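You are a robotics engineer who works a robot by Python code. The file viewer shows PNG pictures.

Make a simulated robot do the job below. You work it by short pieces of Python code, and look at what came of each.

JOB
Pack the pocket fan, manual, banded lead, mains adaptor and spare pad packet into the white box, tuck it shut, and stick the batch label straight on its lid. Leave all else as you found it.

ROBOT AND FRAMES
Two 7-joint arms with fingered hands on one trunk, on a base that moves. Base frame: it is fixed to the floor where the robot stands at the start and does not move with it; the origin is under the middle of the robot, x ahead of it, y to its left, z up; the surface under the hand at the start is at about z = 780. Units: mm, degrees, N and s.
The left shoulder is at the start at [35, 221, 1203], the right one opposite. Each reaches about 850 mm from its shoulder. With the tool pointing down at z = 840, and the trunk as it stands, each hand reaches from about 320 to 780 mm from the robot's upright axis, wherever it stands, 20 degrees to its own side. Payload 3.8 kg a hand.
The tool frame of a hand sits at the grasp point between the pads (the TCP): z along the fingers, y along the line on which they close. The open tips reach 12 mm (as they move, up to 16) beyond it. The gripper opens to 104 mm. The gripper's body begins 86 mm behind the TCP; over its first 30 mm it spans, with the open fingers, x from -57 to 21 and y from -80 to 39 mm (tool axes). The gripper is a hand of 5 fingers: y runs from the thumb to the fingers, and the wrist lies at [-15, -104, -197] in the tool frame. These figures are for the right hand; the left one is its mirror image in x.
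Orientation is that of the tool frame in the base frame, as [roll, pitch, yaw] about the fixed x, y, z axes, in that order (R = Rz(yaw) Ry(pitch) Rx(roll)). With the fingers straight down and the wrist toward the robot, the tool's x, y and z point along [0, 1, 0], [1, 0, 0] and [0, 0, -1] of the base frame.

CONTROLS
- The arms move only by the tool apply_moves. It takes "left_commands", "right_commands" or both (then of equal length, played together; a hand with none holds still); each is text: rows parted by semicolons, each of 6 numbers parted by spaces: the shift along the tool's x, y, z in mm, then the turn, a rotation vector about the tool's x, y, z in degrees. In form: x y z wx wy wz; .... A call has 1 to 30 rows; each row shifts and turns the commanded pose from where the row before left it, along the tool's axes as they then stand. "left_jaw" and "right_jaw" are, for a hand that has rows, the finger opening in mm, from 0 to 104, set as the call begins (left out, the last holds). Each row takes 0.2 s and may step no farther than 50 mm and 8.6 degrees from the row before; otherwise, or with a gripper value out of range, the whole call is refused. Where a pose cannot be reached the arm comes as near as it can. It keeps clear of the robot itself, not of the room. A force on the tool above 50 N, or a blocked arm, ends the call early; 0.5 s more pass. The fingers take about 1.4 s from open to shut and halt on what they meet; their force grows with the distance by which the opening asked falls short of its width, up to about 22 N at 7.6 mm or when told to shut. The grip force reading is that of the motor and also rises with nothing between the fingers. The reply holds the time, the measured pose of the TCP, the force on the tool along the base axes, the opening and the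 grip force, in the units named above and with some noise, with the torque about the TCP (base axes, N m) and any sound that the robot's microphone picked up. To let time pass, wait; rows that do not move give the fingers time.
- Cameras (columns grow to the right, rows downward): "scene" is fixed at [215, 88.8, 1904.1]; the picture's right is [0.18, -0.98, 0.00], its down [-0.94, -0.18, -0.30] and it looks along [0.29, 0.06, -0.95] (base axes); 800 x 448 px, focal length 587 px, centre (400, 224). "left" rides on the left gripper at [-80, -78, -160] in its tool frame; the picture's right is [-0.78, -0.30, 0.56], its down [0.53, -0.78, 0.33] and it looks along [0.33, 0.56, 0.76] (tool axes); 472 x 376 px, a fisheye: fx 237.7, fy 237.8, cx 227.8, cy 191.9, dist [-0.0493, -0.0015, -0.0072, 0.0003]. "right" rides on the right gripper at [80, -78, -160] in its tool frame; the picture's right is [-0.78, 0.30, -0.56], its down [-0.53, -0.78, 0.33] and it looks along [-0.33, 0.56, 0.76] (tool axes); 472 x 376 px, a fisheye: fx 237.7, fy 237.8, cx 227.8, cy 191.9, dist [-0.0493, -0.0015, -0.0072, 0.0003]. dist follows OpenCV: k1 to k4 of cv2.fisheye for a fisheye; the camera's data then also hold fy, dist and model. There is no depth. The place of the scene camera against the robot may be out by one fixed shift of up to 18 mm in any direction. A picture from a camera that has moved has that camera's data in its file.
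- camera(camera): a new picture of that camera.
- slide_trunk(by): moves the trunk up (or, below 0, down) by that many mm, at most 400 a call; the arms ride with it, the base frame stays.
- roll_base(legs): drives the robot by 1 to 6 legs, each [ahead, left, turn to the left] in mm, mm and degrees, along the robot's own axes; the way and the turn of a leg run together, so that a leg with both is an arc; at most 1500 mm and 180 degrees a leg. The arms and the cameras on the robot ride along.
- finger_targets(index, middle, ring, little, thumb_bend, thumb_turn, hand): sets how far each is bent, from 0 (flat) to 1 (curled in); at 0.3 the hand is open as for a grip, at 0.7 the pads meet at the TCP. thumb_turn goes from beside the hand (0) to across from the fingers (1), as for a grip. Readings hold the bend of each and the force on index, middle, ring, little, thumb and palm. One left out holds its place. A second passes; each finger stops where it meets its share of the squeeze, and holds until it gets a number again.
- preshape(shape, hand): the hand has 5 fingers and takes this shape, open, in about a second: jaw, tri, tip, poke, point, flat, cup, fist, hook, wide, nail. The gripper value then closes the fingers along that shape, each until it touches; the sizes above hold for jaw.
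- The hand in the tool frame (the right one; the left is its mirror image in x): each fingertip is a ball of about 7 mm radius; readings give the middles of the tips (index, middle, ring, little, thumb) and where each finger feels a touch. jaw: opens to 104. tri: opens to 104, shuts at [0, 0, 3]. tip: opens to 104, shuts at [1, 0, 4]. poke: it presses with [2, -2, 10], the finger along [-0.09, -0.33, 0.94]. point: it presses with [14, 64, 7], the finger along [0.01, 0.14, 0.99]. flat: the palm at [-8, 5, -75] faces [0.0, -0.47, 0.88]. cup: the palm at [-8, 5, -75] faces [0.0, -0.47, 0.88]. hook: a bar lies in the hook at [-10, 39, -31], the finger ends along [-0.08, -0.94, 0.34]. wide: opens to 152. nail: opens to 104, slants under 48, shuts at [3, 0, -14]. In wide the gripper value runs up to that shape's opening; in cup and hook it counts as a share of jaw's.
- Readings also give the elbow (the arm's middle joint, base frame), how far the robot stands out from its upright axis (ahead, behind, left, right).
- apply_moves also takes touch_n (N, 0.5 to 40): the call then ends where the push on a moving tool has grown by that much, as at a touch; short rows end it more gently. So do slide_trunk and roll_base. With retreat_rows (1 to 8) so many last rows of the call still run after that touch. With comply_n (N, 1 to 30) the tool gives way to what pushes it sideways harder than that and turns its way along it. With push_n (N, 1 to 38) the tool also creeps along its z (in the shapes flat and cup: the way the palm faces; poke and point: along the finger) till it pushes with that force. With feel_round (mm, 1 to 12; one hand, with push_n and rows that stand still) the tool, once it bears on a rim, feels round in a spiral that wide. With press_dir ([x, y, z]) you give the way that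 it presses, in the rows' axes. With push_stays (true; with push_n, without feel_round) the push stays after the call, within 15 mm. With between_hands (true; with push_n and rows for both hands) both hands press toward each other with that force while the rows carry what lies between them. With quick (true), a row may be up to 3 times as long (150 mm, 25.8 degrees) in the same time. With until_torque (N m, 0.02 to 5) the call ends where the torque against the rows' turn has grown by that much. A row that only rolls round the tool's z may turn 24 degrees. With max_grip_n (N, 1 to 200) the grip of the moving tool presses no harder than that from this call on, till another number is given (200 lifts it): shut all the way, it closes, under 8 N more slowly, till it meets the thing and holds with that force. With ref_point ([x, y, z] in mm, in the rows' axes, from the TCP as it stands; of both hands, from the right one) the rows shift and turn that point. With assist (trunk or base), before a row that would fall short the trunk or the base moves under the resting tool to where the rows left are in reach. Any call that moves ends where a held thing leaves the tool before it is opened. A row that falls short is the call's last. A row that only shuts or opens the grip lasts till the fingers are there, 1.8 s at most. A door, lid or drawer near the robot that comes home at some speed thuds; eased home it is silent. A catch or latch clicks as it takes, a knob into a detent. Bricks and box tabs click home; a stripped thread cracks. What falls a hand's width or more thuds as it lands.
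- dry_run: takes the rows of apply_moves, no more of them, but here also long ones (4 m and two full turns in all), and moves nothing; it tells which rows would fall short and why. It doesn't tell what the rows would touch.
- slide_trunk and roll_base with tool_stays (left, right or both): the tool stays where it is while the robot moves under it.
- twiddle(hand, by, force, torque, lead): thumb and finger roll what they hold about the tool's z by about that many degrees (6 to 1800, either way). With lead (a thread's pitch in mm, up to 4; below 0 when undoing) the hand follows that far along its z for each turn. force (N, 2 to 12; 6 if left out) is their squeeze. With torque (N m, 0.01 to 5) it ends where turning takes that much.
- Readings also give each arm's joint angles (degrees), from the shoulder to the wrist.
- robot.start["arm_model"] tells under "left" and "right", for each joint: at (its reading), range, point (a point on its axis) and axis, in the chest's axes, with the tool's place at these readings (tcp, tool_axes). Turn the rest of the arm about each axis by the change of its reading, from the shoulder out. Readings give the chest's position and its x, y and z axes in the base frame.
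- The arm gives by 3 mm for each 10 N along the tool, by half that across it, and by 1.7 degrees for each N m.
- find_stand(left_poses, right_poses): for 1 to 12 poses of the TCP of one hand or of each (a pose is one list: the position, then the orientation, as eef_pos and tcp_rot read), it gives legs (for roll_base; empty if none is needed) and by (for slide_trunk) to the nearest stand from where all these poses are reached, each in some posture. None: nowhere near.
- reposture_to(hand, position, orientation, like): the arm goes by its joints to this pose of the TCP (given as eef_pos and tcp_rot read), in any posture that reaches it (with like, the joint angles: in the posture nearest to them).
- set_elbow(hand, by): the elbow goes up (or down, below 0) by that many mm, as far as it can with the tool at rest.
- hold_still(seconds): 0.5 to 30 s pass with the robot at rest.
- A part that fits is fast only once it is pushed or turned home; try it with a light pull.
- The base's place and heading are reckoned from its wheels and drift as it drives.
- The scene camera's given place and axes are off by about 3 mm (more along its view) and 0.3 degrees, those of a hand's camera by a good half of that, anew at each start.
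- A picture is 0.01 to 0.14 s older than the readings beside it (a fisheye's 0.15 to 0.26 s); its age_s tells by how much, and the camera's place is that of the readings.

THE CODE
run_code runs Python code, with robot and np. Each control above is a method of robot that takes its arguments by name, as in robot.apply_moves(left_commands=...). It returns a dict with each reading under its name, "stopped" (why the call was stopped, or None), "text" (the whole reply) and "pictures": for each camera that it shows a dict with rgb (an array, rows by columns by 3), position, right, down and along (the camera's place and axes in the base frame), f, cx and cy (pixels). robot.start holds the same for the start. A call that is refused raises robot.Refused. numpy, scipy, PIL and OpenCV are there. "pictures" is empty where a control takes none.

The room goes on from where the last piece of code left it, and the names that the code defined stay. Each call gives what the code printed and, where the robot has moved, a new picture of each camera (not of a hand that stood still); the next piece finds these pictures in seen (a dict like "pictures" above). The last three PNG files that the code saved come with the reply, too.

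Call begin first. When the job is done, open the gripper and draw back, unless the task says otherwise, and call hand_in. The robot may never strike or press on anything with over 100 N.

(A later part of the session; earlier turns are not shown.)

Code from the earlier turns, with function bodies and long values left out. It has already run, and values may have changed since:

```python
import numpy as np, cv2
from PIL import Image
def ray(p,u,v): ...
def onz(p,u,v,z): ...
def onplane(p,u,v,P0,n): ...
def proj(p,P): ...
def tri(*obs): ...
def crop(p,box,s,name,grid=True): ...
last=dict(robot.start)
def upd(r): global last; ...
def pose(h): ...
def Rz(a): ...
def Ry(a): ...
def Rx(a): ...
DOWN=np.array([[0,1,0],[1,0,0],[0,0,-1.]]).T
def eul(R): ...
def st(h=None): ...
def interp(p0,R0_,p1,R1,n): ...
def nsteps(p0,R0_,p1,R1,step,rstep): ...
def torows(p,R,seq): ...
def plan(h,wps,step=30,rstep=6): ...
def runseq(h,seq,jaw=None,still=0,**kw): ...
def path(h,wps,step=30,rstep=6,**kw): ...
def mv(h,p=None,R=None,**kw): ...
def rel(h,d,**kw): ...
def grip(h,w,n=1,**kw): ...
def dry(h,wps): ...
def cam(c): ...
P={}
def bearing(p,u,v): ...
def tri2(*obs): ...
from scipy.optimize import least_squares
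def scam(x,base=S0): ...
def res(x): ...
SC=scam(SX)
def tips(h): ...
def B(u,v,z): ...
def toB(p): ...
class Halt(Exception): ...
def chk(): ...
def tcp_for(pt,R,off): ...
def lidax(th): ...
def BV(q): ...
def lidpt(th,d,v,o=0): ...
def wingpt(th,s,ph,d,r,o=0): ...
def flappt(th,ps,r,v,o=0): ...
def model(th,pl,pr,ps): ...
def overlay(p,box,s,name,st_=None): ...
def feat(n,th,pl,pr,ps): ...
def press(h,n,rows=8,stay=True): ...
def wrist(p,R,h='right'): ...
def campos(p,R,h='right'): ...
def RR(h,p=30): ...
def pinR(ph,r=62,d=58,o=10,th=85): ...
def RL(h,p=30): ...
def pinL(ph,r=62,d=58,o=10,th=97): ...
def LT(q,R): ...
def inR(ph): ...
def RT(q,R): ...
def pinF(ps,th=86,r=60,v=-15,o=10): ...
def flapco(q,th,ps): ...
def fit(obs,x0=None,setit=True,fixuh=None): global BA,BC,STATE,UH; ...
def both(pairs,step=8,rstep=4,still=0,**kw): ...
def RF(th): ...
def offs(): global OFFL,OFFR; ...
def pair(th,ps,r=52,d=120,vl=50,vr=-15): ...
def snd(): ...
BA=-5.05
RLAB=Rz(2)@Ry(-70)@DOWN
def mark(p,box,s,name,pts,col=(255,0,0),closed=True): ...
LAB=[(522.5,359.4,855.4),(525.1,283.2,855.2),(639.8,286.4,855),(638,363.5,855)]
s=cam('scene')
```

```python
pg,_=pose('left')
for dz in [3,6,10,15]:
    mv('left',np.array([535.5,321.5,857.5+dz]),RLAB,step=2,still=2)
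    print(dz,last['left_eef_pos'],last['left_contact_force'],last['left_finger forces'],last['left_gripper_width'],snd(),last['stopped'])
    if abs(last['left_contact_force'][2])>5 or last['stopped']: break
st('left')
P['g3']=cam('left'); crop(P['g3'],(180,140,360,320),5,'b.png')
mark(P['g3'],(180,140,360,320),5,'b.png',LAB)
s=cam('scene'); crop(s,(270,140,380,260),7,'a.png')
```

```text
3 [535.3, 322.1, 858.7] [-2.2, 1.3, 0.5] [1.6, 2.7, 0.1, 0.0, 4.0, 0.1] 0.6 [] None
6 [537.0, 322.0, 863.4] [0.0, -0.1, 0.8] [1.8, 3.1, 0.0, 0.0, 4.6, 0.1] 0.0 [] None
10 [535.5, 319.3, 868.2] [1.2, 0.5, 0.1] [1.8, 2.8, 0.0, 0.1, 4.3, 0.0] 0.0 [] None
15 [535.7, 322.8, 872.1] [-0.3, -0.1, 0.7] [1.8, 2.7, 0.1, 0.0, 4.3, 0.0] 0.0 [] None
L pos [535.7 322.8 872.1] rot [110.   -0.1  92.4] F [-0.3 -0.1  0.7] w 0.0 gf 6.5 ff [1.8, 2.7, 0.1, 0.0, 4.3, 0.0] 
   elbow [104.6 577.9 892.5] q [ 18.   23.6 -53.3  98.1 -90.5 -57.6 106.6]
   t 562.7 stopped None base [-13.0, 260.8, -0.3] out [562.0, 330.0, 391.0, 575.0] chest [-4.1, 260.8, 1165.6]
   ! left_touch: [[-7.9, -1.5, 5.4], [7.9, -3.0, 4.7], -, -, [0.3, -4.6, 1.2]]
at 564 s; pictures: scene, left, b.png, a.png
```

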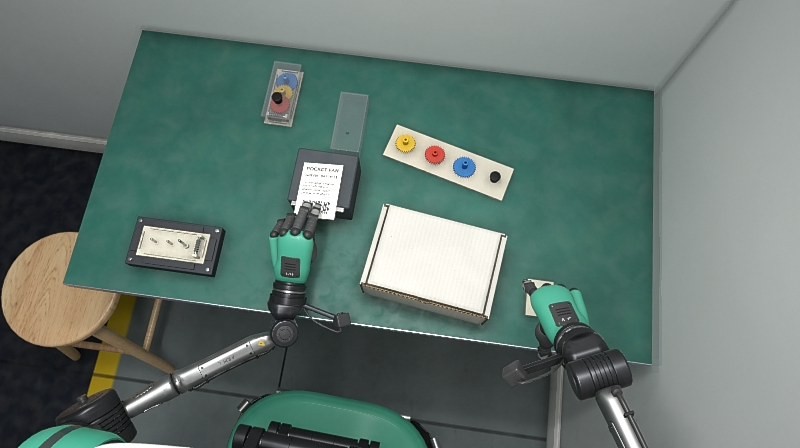

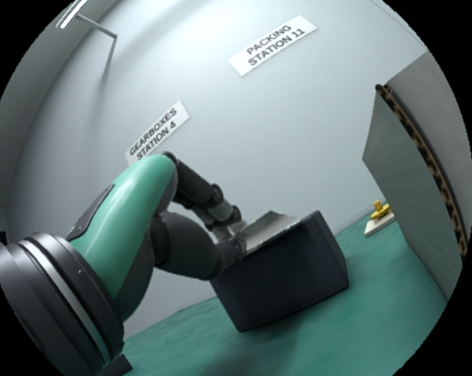

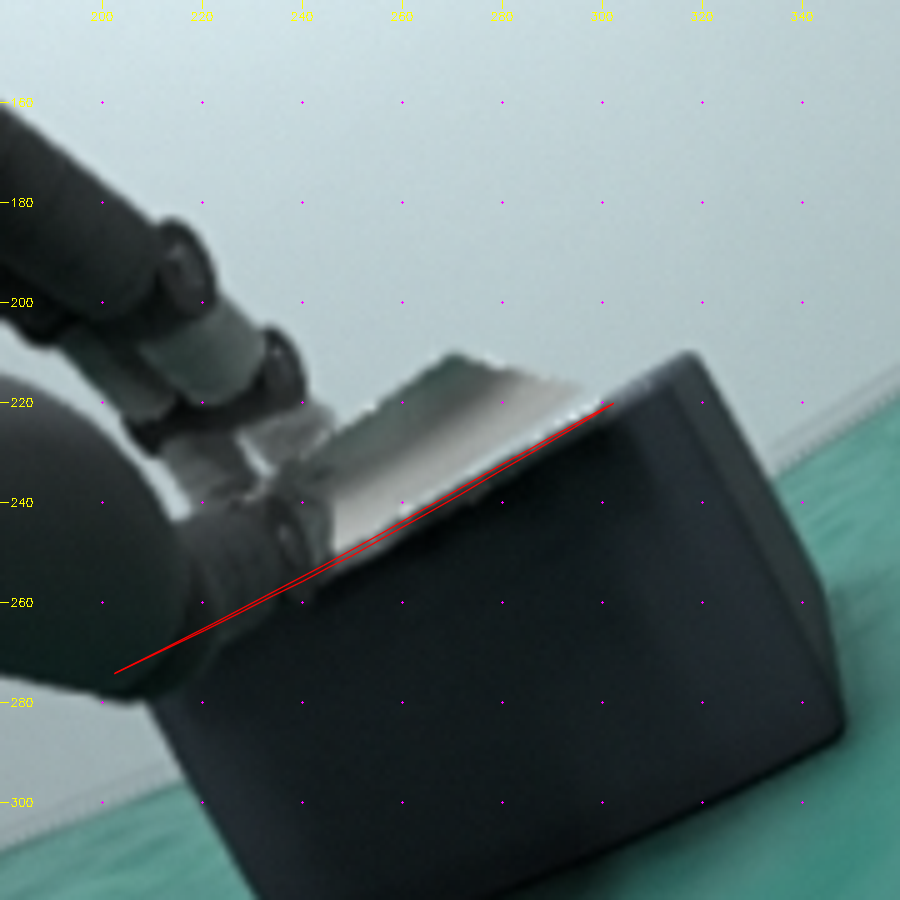

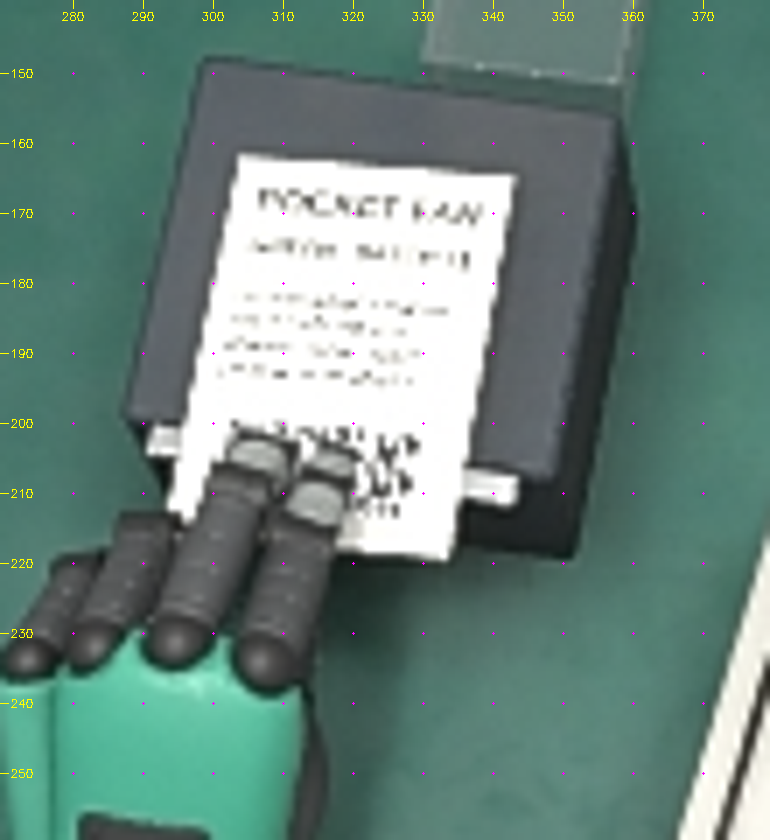

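```python
for z in [890,915,945]:
    mv('left',np.array([533,321.5,z]),RLAB,step=5,still=2)
    print(z,last['left_eef_pos'],last['left_contact_force'],last['left_finger forces'],last['left_gripper_width'],snd(),last['stopped'])
    chk()
st('left'); print(last['left_fingertips'])
P['g4']=cam('left'); crop(P['g4'],(180,140,360,320),5,'b.png')
P['s4']=cam('scene'); crop(P['s4'],(260,130,370,250),7,'a.png')
P['r4']=cam('right')
```

```text
890 [531.8, 321.4, 890.7] [0.2, -0.1, 0.1] [2.3, 3.0, 0.0, 0.0, 5.2, 0.0] 0.0 [] None
915 [533.1, 320.6, 915.1] [0.4, -0.1, 0.0] [2.4, 2.7, 0.0, 0.0, 5.1, 0.0] 0.0 [] None
945 [532.7, 323.0, 943.8] [-0.1, -0.9, 0.1] [2.2, 2.4, 0.0, 0.1, 4.7, 0.0] 0.0 [] None
L pos [532.7 323.  943.8] rot [109.5  -0.1  92.3] F [-0.1 -0.9  0.1] w 0.0 gf 5.8 ff [2.2, 2.4, 0.0, 0.1, 4.7, 0.0] 
   elbow [105.9 588.7 895.2] q [ 18.3  25.2 -49.8 110.4 -81.3 -55.1  93.1]
   t 571.4 stopped None base [-13.0, 260.8, -0.3] out [561.0, 330.0, 396.0, 575.0] chest [-4.1, 260.9, 1165.9]
   ! left_touch: [[-8.6, -1.3, 3.0], [7.8, -2.6, 2.8], -, -, [0.7, -3.0, 3.2]]
[[-7.5, 4.4, 3.7], [7.9, 2.1, 3.0], [25.0, -4.0, -65.7], [36.4, -5.2, -71.1], [0.0, -9.2, 3.4]]
at 573 s; pictures: scene, left, b.png, a.png
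```

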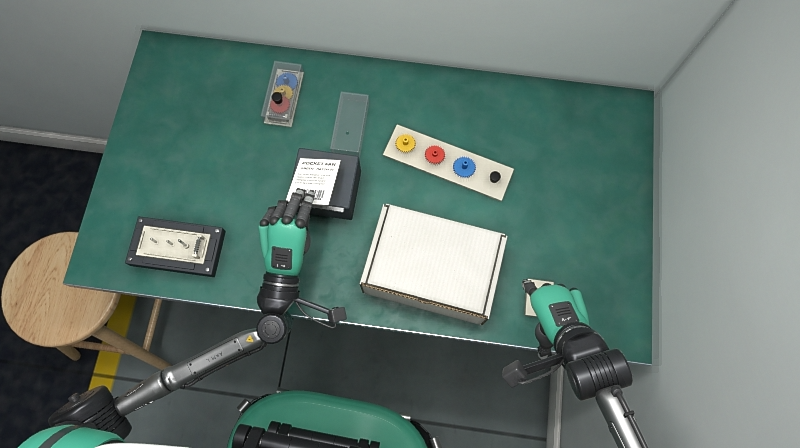

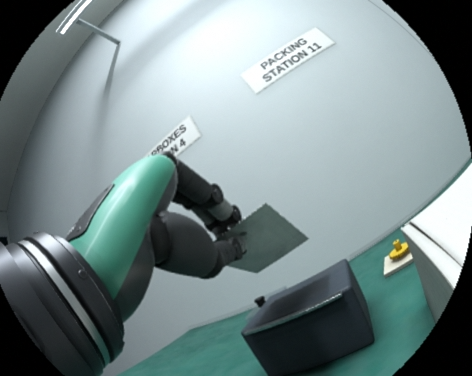

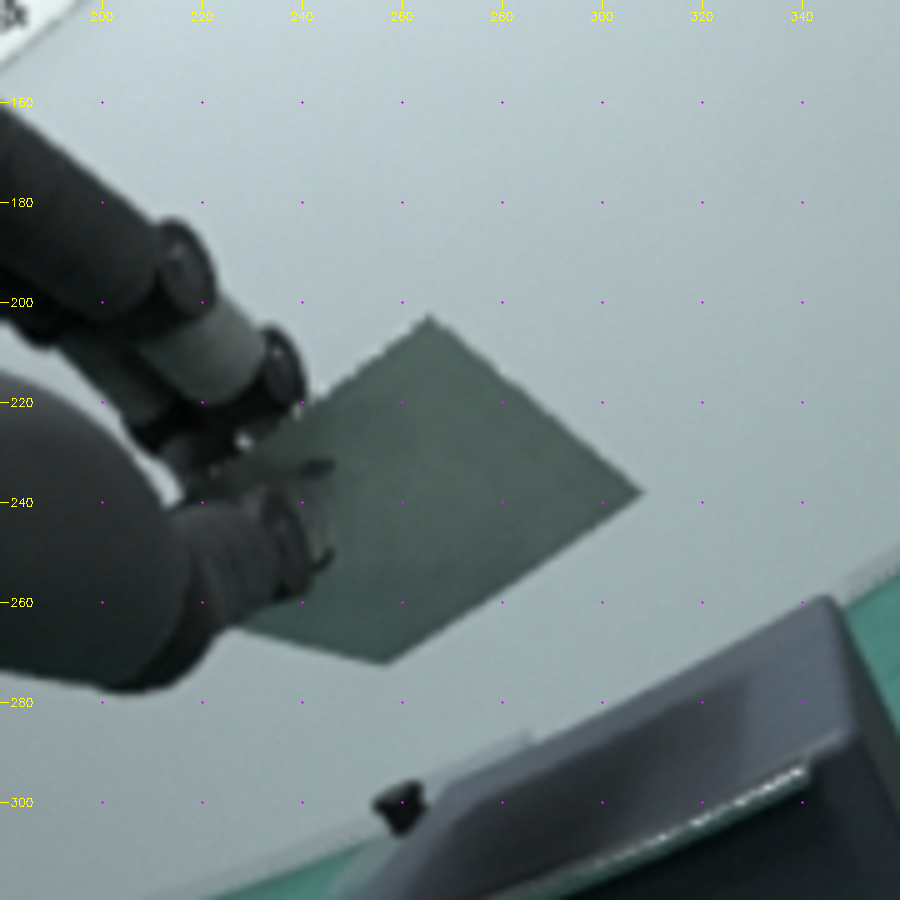

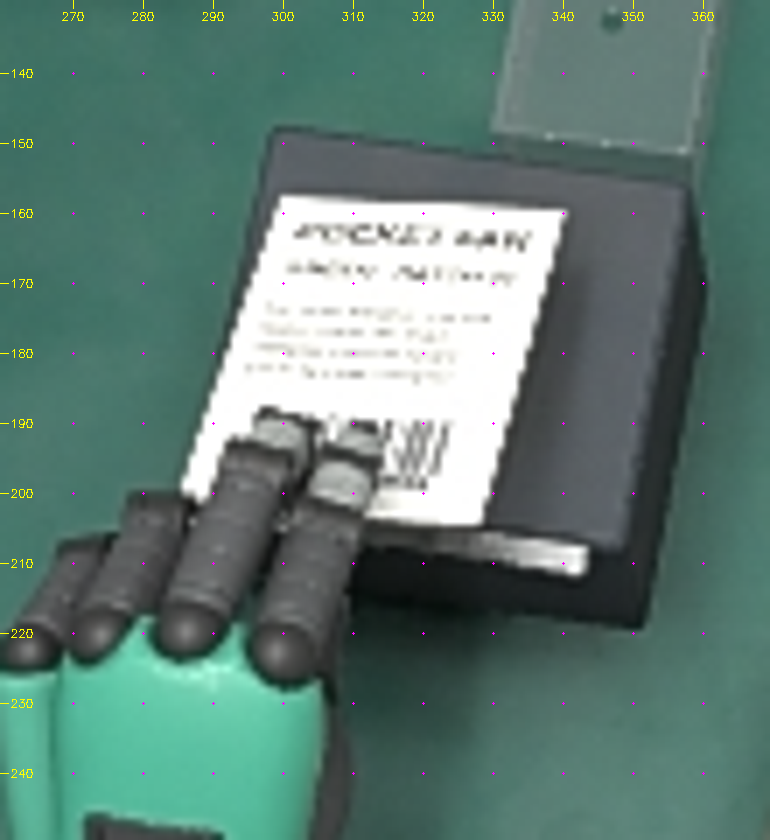

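```python
from scipy.spatial.transform import Rotation as Rot
LW,LLn=77.0,115.5
LC={'NL':(-LLn/2,LW/2,0),'NR':(-LLn/2,-LW/2,0),'FL':(LLn/2,LW/2,0),'FR':(LLn/2,-LW/2,0)}
def labfit(obs,x0):
    def res(x):
        R=Rz(x[5])@Ry(x[4])@Rx(x[3]); out=[]
        for p,n,u,v in obs:
            pp=p if p.get('model')=='fisheye' else SC
            out+=list((proj(pp,x[:3]+R@np.array(LC[n]))-(u,v))*(1 if pp is p else 1.5))
        return out
    s=least_squares(res,np.array(x0,float)); x=s.x
    print('label c',x[:3],'roll,pitch,yaw',x[3:],'res',np.round(np.abs(s.fun).reshape(-1,2).max(1),1))
    return x[:3],Rz(x[5])@Ry(x[4])@Rx(x[3])
c,RLb=labfit([(P['g4'],'NR',265.3,202.7),(P['g4'],'FR',308,238),(P['g4'],'FL',256.7,272.3),(P['s4'],'FL',299.3,157.4),(P['s4'],'FR',340.7,159.5),(P['s4'],'NR',328.3,204.7)],[580,322,925,0,20,2])
pT,RT_=pose('left')
cT=RT_.T@(c-pT); RTl=RT_.T@RLb
print(cT,RTl)
for n in LC: print(n,c+RLb@np.array(LC[n]), cT+RTl@np.array(LC[n]))
```

```text
label c [575.4 324.8 926. ] roll,pitch,yaw [-5.1 23.4  3.2] res [0.3 0.8 0.4 0.4 0.7 0.6]
[ 0.  -2.6 46.2] [[ 0.   1.   0.1]
 [-0.1 -0.1  1. ]
 [ 1.  -0.   0.1]]
NL [518.9 360.  945.8] [ 37.5  -2.3 -12.2]
NR [526.  283.6 952. ] [-39.1   5.1 -10.6]
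FL [624.8 366.  899.9] [ 39.2 -10.2 103. ]
FR [631.8 289.6 906.1] [-37.5  -2.9 104.6]
at 573 s; pictures: none, as the robot has not moved
```

```python
def labtcp(uf,v,zf,phi,roll=0,yaw=None):
    Rl=Rz(BA if yaw is None else yaw)@Ry(phi)@Rx(roll); c=B(uf,v,zf)-Rl@np.array([LLn/2,0,0])
    R=Rl@RTl.T; return c-R@cT,R
for phi in [26,30,35]:
    p,R=labtcp(59,0,870,phi); print(phi,p,toB(p),wrist(p,R,'left'),campos(p,R,'left'))
    p2,R2=labtcp(59,0,930,phi)
    dry('left',[(np.array([480,230,980]),R2),(p2,R2),(p,R),(p-np.array([0,0,25]),R),(p+np.array([-35,0,-10]),R)])
print(last['text'])
```

```text
26 [450.7  92.2 915.1] [-34.7   0.7 915.1] [233.7 140.3 894.7] [263.7  39.5 897.1]
every row is in reach
left fingertips at the last pose, as now bent (base frame): [[420.0, 83.0, 908.0], [420.0, 99.0, 908.0], [357.0, 124.0, 930.0], [354.0, 137.0, 932.0], [415.0, 92.0, 897.0]]
30 [454.1  91.9 921.5] [-31.4   0.7 921.5] [236.1 140.1 916.5] [266.2  39.3 916.2]
every row is in reach
left fingertips at the last pose, as now bent (base frame): [[423.0, 82.0, 914.0], [425.0, 100.0, 914.0], [363.0, 124.0, 941.0], [359.0, 136.0, 943.0], [418.0, 92.0, 903.0]]
35 [458.9  91.4 929.2] [-26.5   0.7 929.2] [241.4 139.7 943.5] [271.3  38.8 939.8]
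every row is in reach
left fingertips at the last pose, as now bent (base frame): [[428.0, 82.0, 921.0], [430.0, 100.0, 921.0], [370.0, 123.0, 953.0], [367.0, 136.0, 956.0], [422.0, 91.0, 911.0]]
time_s: 571.4
left_eef_pos: [532.7, 323.0, 943.8]
left_tcp_rot: [109.5, -0.1, 92.3]
left_contact_force: [-0.1, -0.9, 0.1]
left_mean force: [0.2, -0.16, 0.13]
left_wrist_torque: [0.05, -0.01, 0.02]
left_gripper_width: 0.0
left_finger_force: 5.8
left_shape: tri
left_bend: [0.7, 0.71, 1.0, 1.0, 0.69, 1.0]
left_finger forces: [2.2, 2.4, 0.0, 0.1, 4.7, 0.0]
left_fingertips: [[-7.5, 4.4, 3.7], [7.9, 2.1, 3.0], [25.0, -4.0, -65.7], [36.4, -5.2, -71.1], [0.0, -9.2, 3.4]]
left_touch: [[-8.6, -1.3, 3.0], [7.8, -2.6, 2.8], -, -, [0.7, -3.0, 3.2]]
left_joint angles: [18.3, 25.2, -49.8, 110.4, -81.3, -55.1, 93.1]
left_elbow: [105.9, 588.7, 895.2]
right_eef_pos: [399.0, -89.9, 931.9]
right_tcp_rot: [-179.8, 0.2, 110.0]
right_contact_force: [0.6, 0.3, 1.2]
right_mean force: [-0.02, -0.01, -0.65]
right_wrist_torque: [-0.03, -0.01, -0.02]
right_gripper_width: 92.4
right_finger_force: 0.0
right_shape: tip
right_bend: [0.3, 0.93, 0.95, 0.96, 0.34, 0.97]
right_finger forces: [0.1, 0.1, 0.0, 0.0, 0.0, 0.1]
right_fingertips: [[-0.1, 58.9, 2.3], [-8.8, -4.3, -45.8], [-25.1, -6.6, -54.8], [-36.2, -7.7, -61.9], [0.0, -59.4, 2.5]]
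right_joint angles: [38.9, 108.8, -45.8, 127.7, 89.8, -33.9, 8.3]
right_elbow: [11.8, -242.5, 1234.2]
left joints allow a turn about the tool's z of: [320.0, -80.0]
trunk travel left (down, up): [-239.0, 217.0]
robot x, y, heading: [-13.0, 260.8, -0.3]
stands out: [561.0, 330.0, 396.0, 575.0]
chest position: [-4.1, 260.9, 1165.9]
chest axes: [[0.9922, -0.0007, -0.1244], [0.0007, 1.0, 0.0], [0.1244, -0.0001, 0.9922]]
at 576 s; pictures: scene
```

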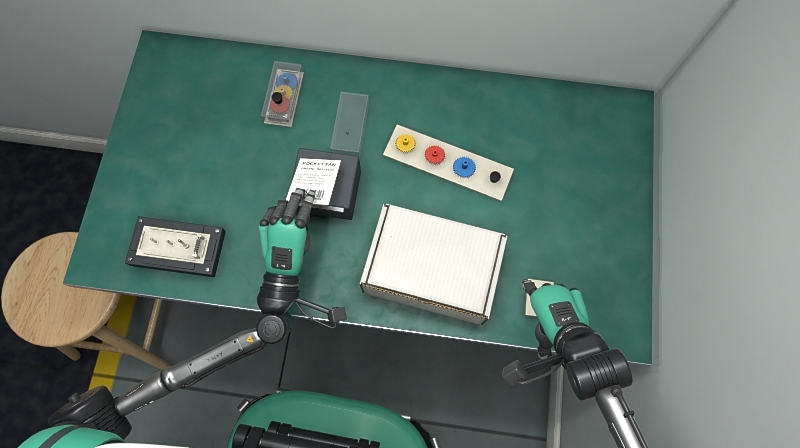

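```python
mv('right',np.array([420,-70,960]),Rz(35)@DOWN,step=20)
upd(robot.preshape(shape='poke',hand='right'))
print(last['right_fingertips'])
RP=Rz(BA+60)@DOWN
def pokeat(u,v,z,R=None):
    R=RP if R is None else R
    off=np.array(last['right_fingertips'][0]); return tcp_for(B(u,v,z),R,off),R
r=dry('right',[pokeat(48,-10,930),pokeat(48,-10,876),pokeat(-50,-10,870)])
if 'every row' in r['text']:
  for u in [-45,48]:
    path('right',[pokeat(u,-10,915)],step=25); chk()
    path('right',[pokeat(u,-10,886 if u>0 else 880)],step=10,still=2); chk()
    p,R=pokeat(u,-10,862)
    mv('right',p,R,step=1.5,touch_n=1.5)
    print(u,last['stopped'],toB(tips('right')[0]),last['right_contact_force'],last['right_finger forces'],last['right_touch'])
    upd(robot.hold_still(seconds=0.5)); print('  ',toB(tips('right')[0]),last['right_mean force'],last['right_finger forces'],last['right_touch'],pose('right')[0])
    rel('right',[0,0,25])
st()
```

```text
[[1.9, 1.8, 3.0], [-9.6, -3.5, -45.1], [-25.3, -7.8, -50.0], [-38.9, -9.8, -56.6], [12.2, -2.4, -38.3]]
every row is in reach
right fingertips at the last pose, as now bent (base frame): [[436.0, 83.0, 871.0], [441.0, 72.0, 919.0], [452.0, 59.0, 924.0], [462.0, 51.0, 931.0], [426.0, 85.0, 912.0]]
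STOP: stopped in row 7 (right hand): the force on the tool changed by as much as was asked; the commanded pose now lies on the row's line, as far along as the tool got
-45 stopped in row 7 (right hand): the force on the tool changed by as much as was asked; the commanded pose now lies on the row's line, as far along as the tool got [-43.5  -9.5 874.4] [0.3, 0.8, 0.6] [1.1, 0.0, 0.0, 0.1, 0.0, 0.1] [[4.6, 2.9, 11.0], None, None, None, None]
   [-45.9 -10.3 875. ] [0.49, -0.09, 0.53] [0.1, 0.0, 0.0, 0.1, 0.1, 0.1] [[4.6, 2.9, 11.0], None, None, None, None] [442.1  81.2 876.8]
STOP: stopped in row 9 (right hand): the force on the tool changed by as much as was asked; the commanded pose now lies on the row's line, as far along as the tool got
48 stopped in row 9 (right hand): the force on the tool changed by as much as was asked; the commanded pose now lies on the row's line, as far along as the tool got [ 49.4 -10.5 877. ] [-1.0, 1.0, -0.2] [0.0, 0.0, 0.0, 0.0, 0.0, 0.1] [[4.6, 2.9, 11.0], None, None, None, None]
   [ 48.9  -9.7 877.5] [-0.12, -0.14, 0.26] [0.2, 0.1, 0.0, 0.1, 0.0, 0.0] [[4.4, 3.9, 11.8], None, None, None, None] [535.6  72.7 880.6]
L pos [532.6 322.2 945.7] rot [109.6  -0.1  92.3] F [-0.1 -0.4 -0.4] w 0.0 gf 6.0 ff [2.5, 2.4, 0.0, 0.0, 4.9, 0.1] 
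   elbow [105.9 588.7 895.2] q [ 18.3  25.1 -49.8 110.4 -81.3 -55.1  93. ]
R pos [533.4  72.7 904.5] rot [-180.     0.2  144.7] F [-0.6 -0.7 -0.5] w 0.0 gf 0.1 ff [0.0, 0.0, 0.1, 0.0, 0.1, 0.0] 
   elbow [ 199.3 -172.3 1040.4] q [ 54.7  49.9 -43.4  96.1  79.1 -69.  -23.6]
   t 593.3 stopped None base [-13.0, 260.8, -0.3] out [609.0, 330.0, 396.0, 511.0] chest [-5.9, 260.7, 1167.3]
   ! left_touch: [[-8.7, -1.6, 3.6], [7.8, -4.0, 3.4], -, -, [-0.1, -3.4, 3.0]]
at 593 s; pictures: scene, right
```

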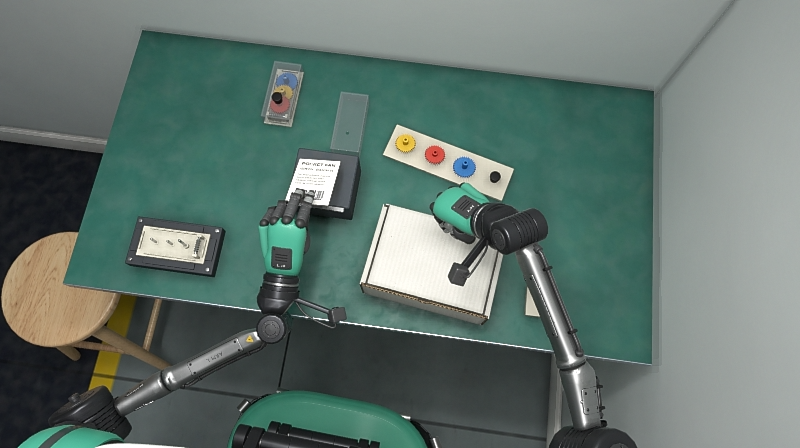

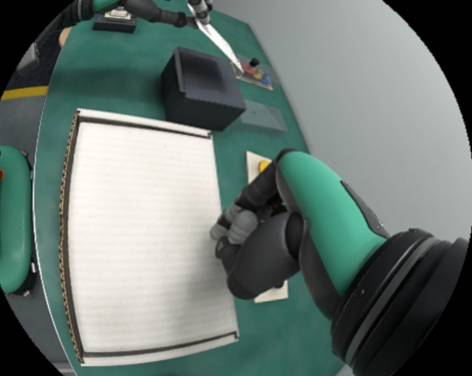

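```python
path('right',[pokeat(55,-30,950),pokeat(60,-110,950)],step=25); chk()
PHI=28
p2,R2=labtcp(59,0,925,PHI); p1,R1=labtcp(59,0,885,PHI)
print(p2,p1)
path('left',[(np.array([500,290,975]),RLAB),(np.array([465,190,975]),R2),(p2,R2)],step=15,rstep=3); chk()
path('left',[(p1,R1)],step=8,still=3); chk()
st()
P['h_l']=cam('left'); P['h_r']=cam('right'); P['h_s']=cam('scene')
def labpts():
    pT,RT_=pose('left'); return [pT+RT_@(cT+RTl@np.array(LC[n])) for n in ['NL','NR','FR','FL']]
RIM=[B(-78,117.5,870.5),B(-78,-117.5,870.5),B(77,-117.5,870.5),B(77,117.5,870.5)]
def show(keys,boxes,ss,lab=True):
    for k,b,s_,nm in zip(keys,boxes,ss,['a.png','b.png','c.png']):
        crop(P[k],b,s_,nm)
        if lab: mark(P[k],b,s_,nm,labpts()); mark(P[k],b,s_,nm,RIM,(0,0,255))
show(['h_s','h_l','h_r'],[(350,190,520,330),(180,140,400,340),(30,60,270,320)],[6,4,4])
```

```text
[452.3  92.  973.3] [452.3  92.  933.3]
L pos [452.1  93.9 932.5] rot [114.1  -4.5  81.8] F [-0.5 -0.1 -0.3] w 0.0 gf 5.9 ff [2.3, 2.3, 0.0, 0.0, 4.6, 0.0] 
   elbow [129.4 453.1 887.1] q [ 23.8  -0.6 -70.3  94.9 -82.9 -61.8  79.8]
R pos [537.2 -30.  952.4] rot [179.8  -0.3 145. ] F [-0.4  0.7  0.4] w 0.0 gf 0.0 ff [0.0, 0.0, 0.0, 0.0, 0.1, 0.0] 
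   elbow [ 179.4 -195.7 1066.9] q [ 56.2  57.3 -35.6  88.7  90.  -76.4 -36.2]
   t 601.2 stopped None base [-13.0, 260.8, -0.3] out [614.0, 330.0, 333.0, 531.0] chest [-5.8, 260.6, 1167.4]
   ! left_touch: [[-7.6, -2.5, 2.4], [8.3, -4.2, 3.1], -, -, [-0.5, -4.2, 3.0]]
at 601 s; pictures: scene, right, left, a.png, b.png, c.png
```

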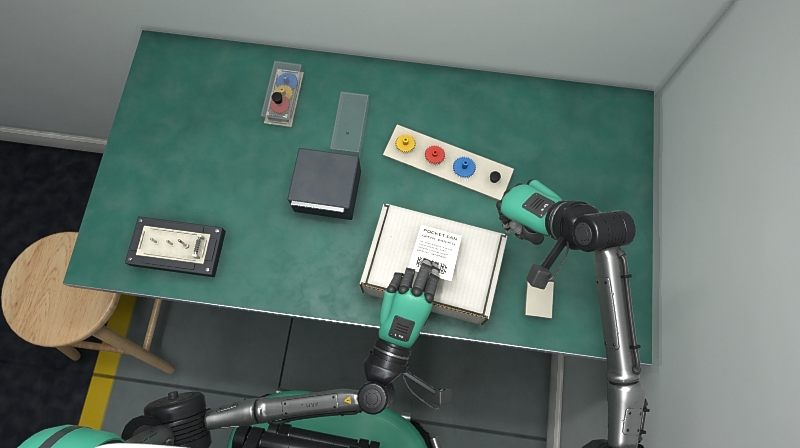

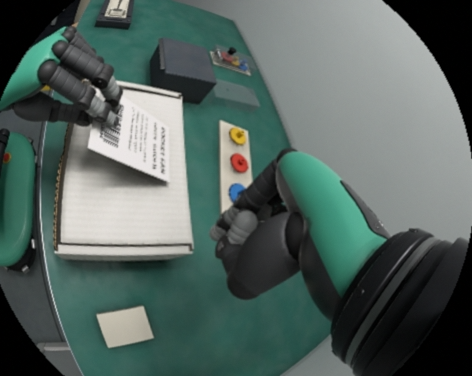

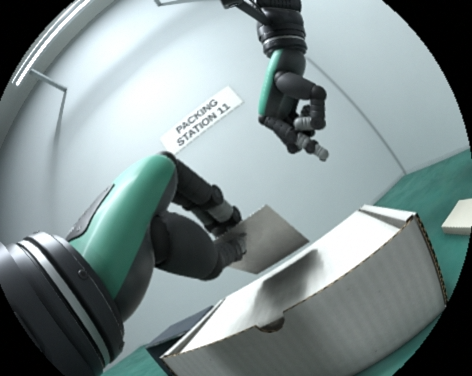

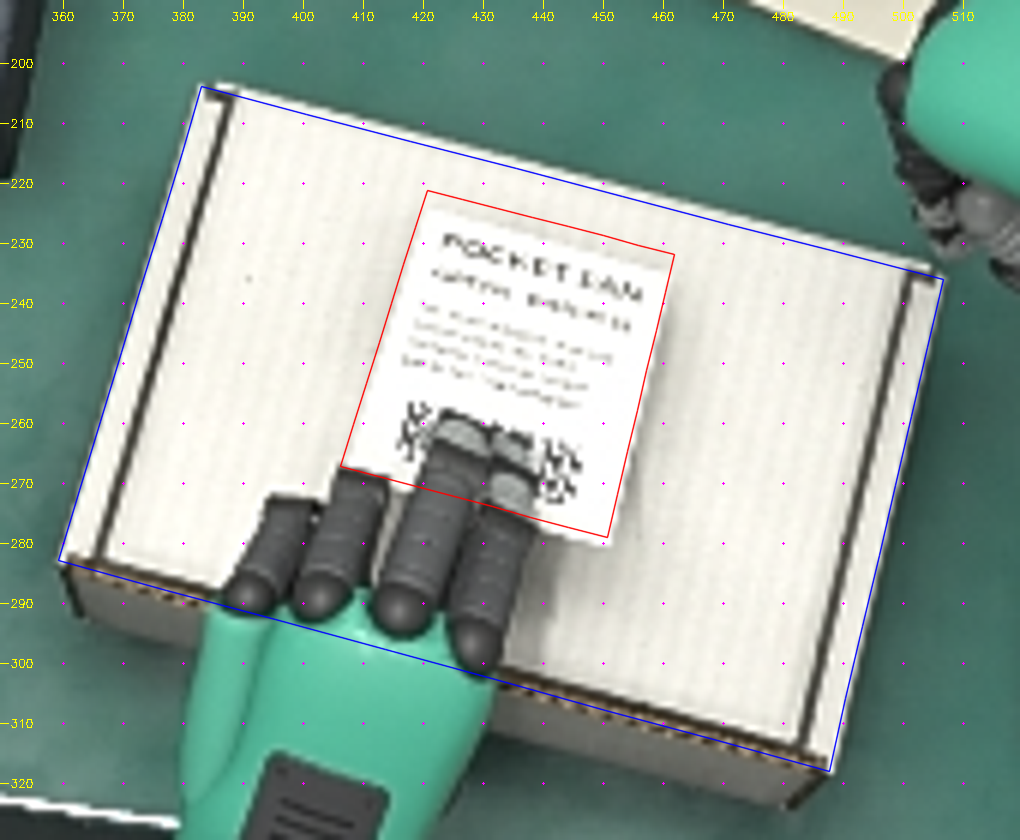

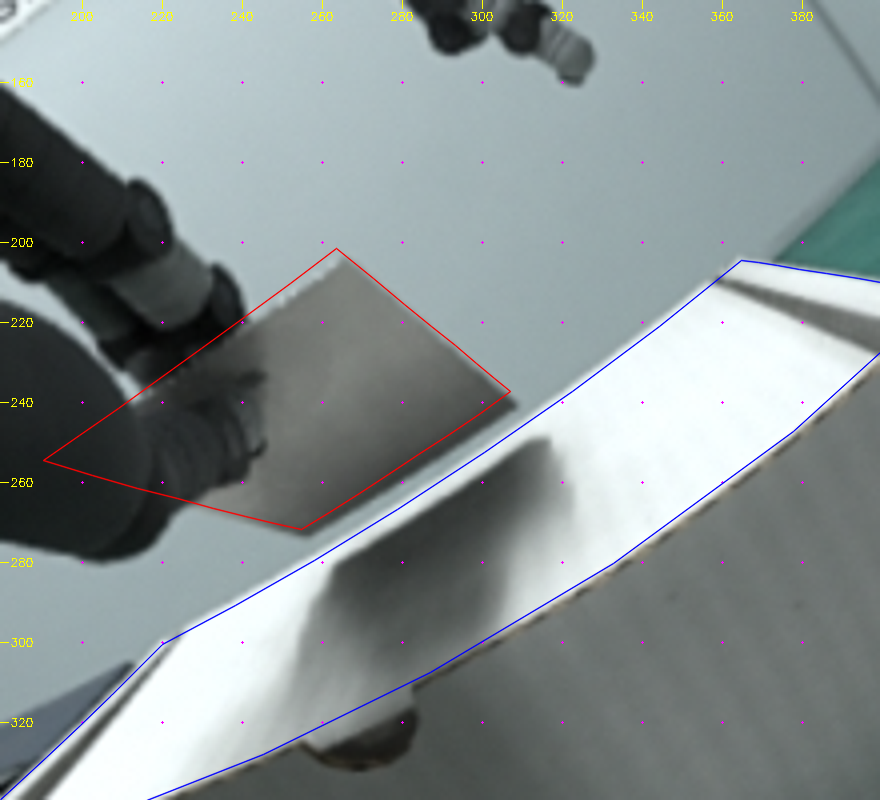

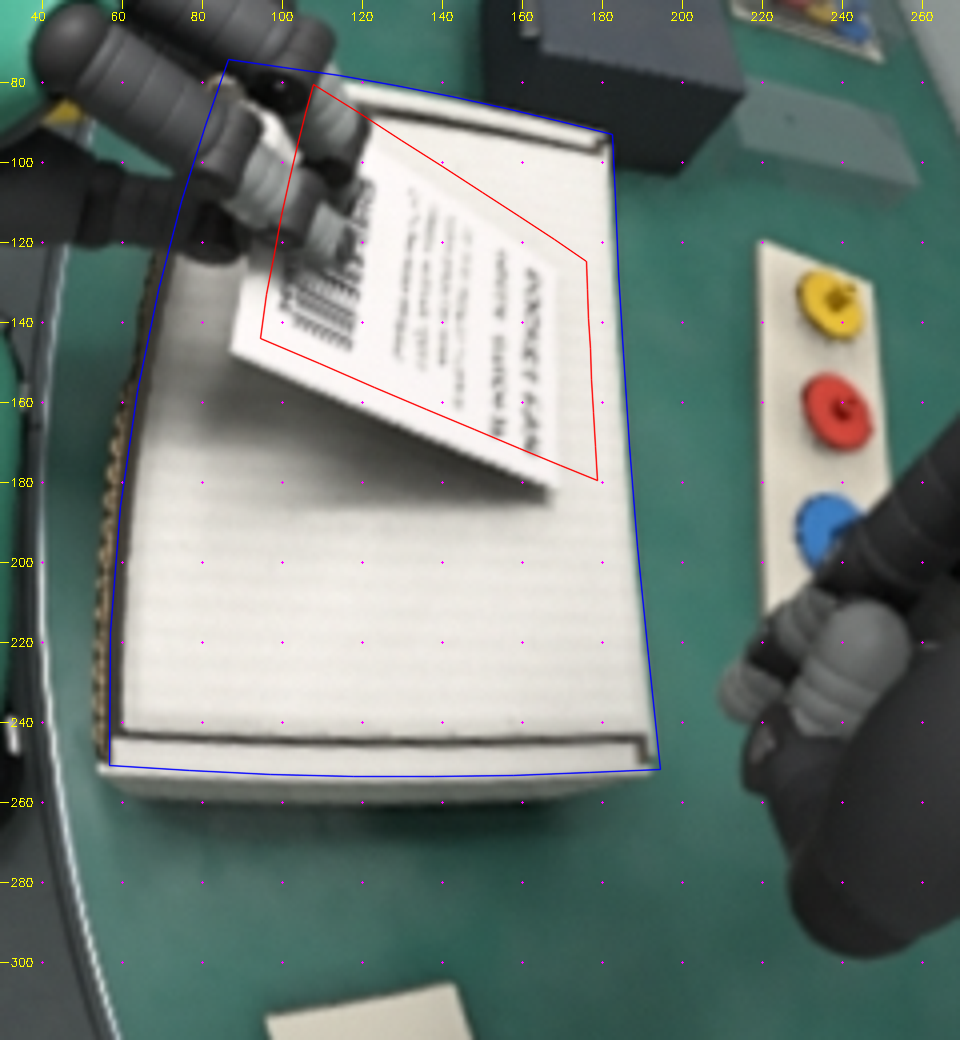

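```python
upd(robot.hold_still(seconds=0.5))
P['h_l']=cam('left'); P['h_r']=cam('right'); P['h_s']=cam('scene')
def stretch(p,lo=200,hi=255):
    q=dict(p); q['rgb']=np.clip((p['rgb'].astype(float)-lo)*255/(hi-lo),0,255).astype(np.uint8); return q
crop(stretch(P['h_s'],215),(395,210,475,295),11,'a.png')
crop(P['h_l'],(230,190,330,290),9,'b.png')
crop(stretch(P['h_r'],190),(70,70,200,200),7,'c.png')
```

```text
at 602 s; pictures: scene, a.png, b.png, c.png
```

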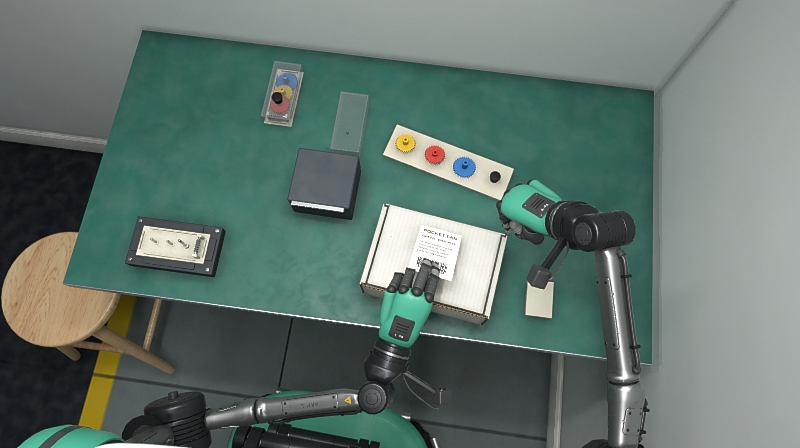

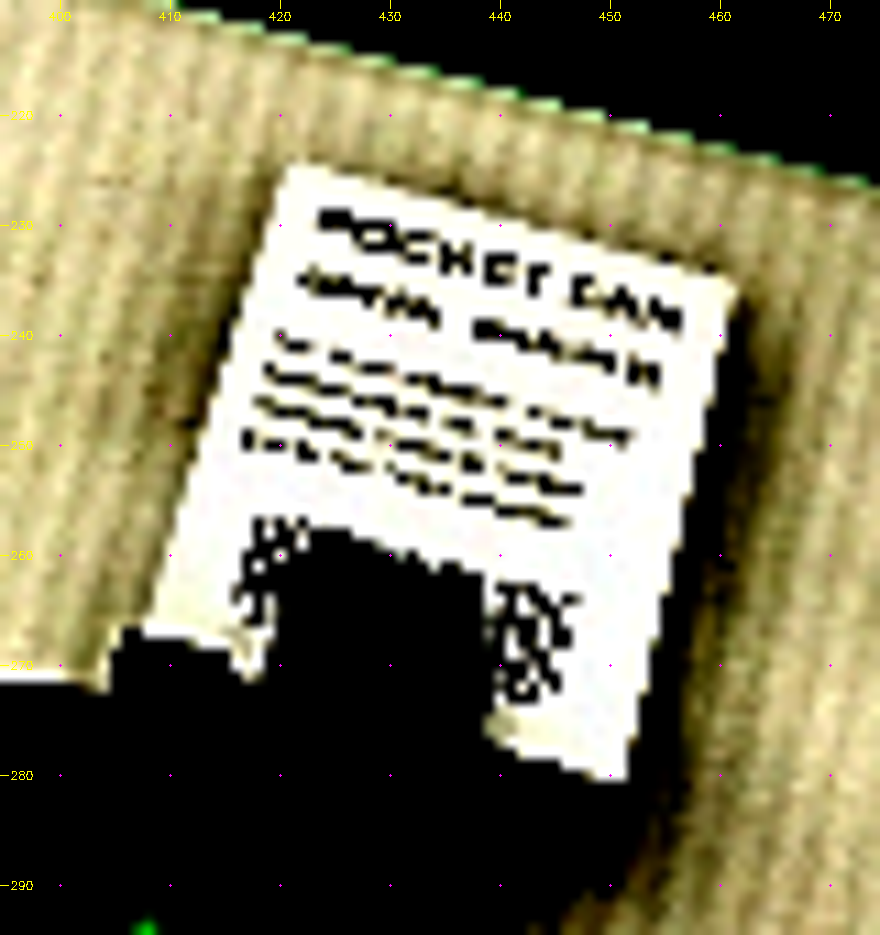

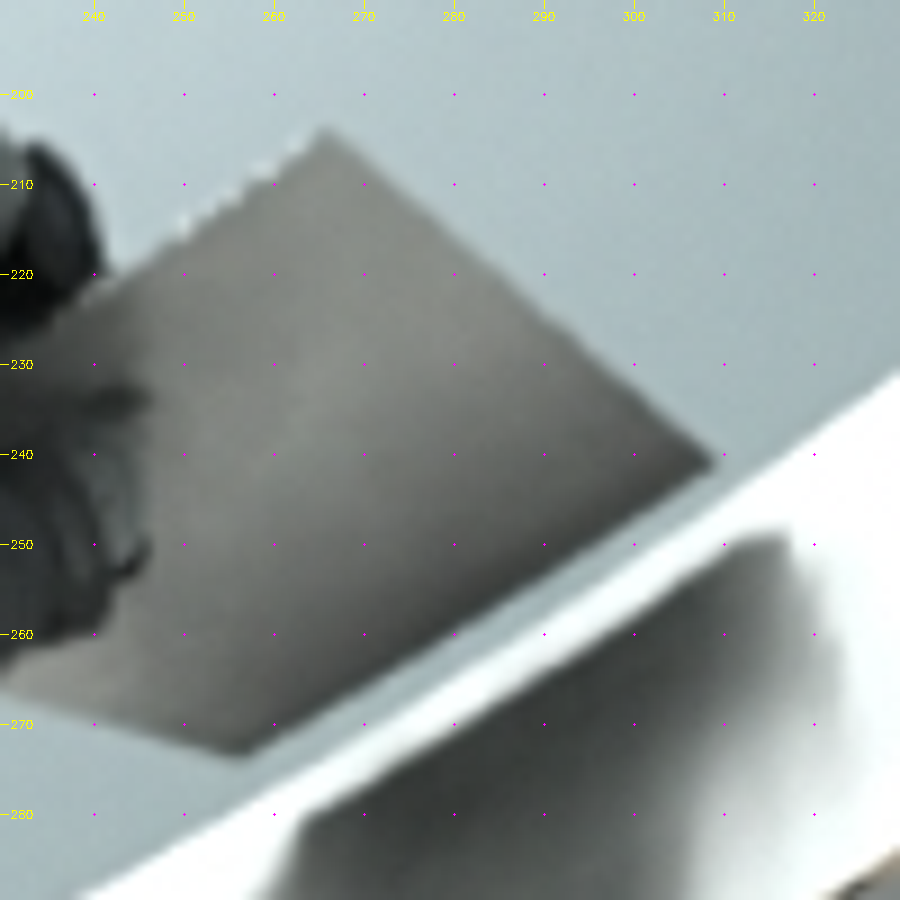

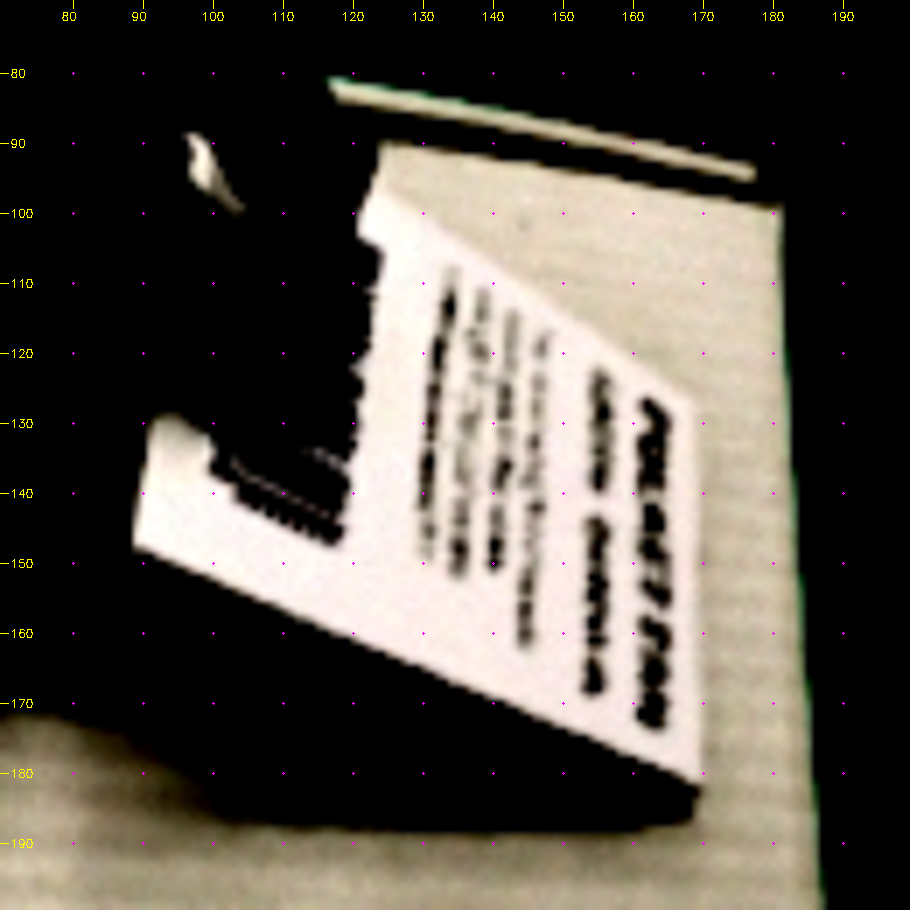

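```python
obsL=[(P['h_l'],'NR',265.8,203.5),(P['h_l'],'FR',309.2,241.2),(P['h_l'],'FL',256.2,274)]
obsS=[(P['h_s'],'FL',420.8,224),(P['h_s'],'FR',461.6,235.2),(P['h_s'],'NR',451,280.4)]
obsR=[(P['h_r'],'NR',88,147.8),(P['h_r'],'FR',169.6,182),(P['h_r'],'FL',169,127)]
for o in [obsL+obsS,obsS+obsR,obsL+obsR,obsL+obsS+obsR]:
    c,RLb=labfit(o,[490,88,910,0,28,-5])
    print('   ',[np.round(toB(c+RLb@np.array(LC[n])),1) for n in ['NL','NR','FR','FL']])
for n,o in [('NR',0),('FR',1),('FL',2)]:
    oo=[((x[0] if x[0].get('model')=='fisheye' else SC),x[2],x[3]) for x in obsL+obsS+obsR if x[1]==n]
    q,e=tri(*oo); print(n,toB(q),e)
```

```text
label c [490.   89.  908.9] roll,pitch,yaw [ 1.5 29.5 -4.7] res [0.4 0.8 0.6 0.7 0.5 0.8]
    [array([-45.2,  39.2, 938.3]), array([-45.8, -37.8, 936.5]), array([ 54.7, -37.2, 879.6]), array([ 55.2,  39.8, 881.3])]
label c [488.3  88.8 907.2] roll,pitch,yaw [ 2.  30.4 -4.4] res [1.6 1.8 2.2 1.9 1.9 1.7]
    [array([-46.6,  38.5, 937.6]), array([-47.1, -38.4, 935.3]), array([ 52.5, -37.3, 876.8]), array([ 53. ,  39.7, 879.1])]
label c [485.9  88.5 908.6] roll,pitch,yaw [ 1.6 29.4 -4.6] res [0.5 1.5 1.3 1.2 1.3 1.1]
    [array([-49.4,  38.2, 937.9]), array([-49.9, -38.8, 936. ]), array([ 50.8, -38. , 879.3]), array([ 51.2,  39. , 881.2])]
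label c [487.9  88.7 908.6] roll,pitch,yaw [ 1.7 29.7 -4.6] res [0.6 1.4 1.2 1.2 1.4 2.7 1.1 2.6 2.3]
    [array([-47.3,  38.5, 938.3]), array([-47.8, -38.5, 936.3]), array([ 52.5, -37.6, 879. ]), array([ 53. ,  39.4, 881. ])]
NR [-46.8 -38.3 936.1] [0.4, 2.1, 2.1]
FR [ 51.5 -37.4 880.1] [0.8, 2.3, 2.6]
FL [ 52.2  38.5 881.7] [0.7, 2.2, 2.6]
at 602 s; pictures: none, as the robot has not moved
```

```python
c,RLb=labfit(obsL+obsS,[490,88,910,0,28,-5])
pT,RT_=pose('left'); cT=RT_.T@(c-pT); RTl=RT_.T@RLb
p1,R1=labtcp(59.5,0,873,29.5,yaw=BA); print(p1-pT)
mv('left',p1,R1,step=3,rstep=1,still=4); chk(); st('left')
P['h_l']=cam('left'); P['h_r']=cam('right'); P['h_s']=cam('scene')
crop(stretch(P['h_s'],215),(395,210,475,295),11,'a.png'); mark(P['h_s'],(395,210,475,295),11,'a.png',labpts())
crop(P['h_l'],(230,190,330,290),9,'b.png'); mark(P['h_l'],(230,190,330,290),9,'b.png',labpts())
crop(stretch(P['h_r'],150),(70,70,200,200),7,'c.png'); mark(P['h_r'],(70,70,200,200),7,'c.png',labpts())
print([np.round(toB(q),1) for q in labpts()])
```

```text
label c [490.   89.  908.9] roll,pitch,yaw [ 1.5 29.5 -4.7] res [0.4 0.8 0.6 0.7 0.5 0.8]
[ 4.4 -1.1 -7.6]
L pos [456.3  91.3 923.8] rot [114.4  -3.4  81.7] F [-0.3  0.7  0.6] w 0.0 gf 6.2 ff [2.3, 2.2, 0.0, 0.0, 4.6, 0.0] 
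   elbow [132.6 449.8 886.8] q [ 24.1  -1.  -70.2  93.  -83.5 -61.8  82.3]
   t 603.2 stopped None base [-13.0, 260.8, -0.3] out [614.0, 330.0, 333.0, 531.0] chest [-5.7, 260.5, 1167.4]
   ! left_touch: [[-8.0, -2.9, 3.9], [7.9, -3.9, 3.2], -, -, [-0.1, -3.9, 2.9]]
[array([-40.9,  37.2, 928.9]), array([-41.5, -39.8, 928.6]), array([ 58.6, -40.5, 871. ]), array([ 59.3,  36.5, 871.3])]
at 603 s; pictures: scene, left, a.png, b.png, c.png
```

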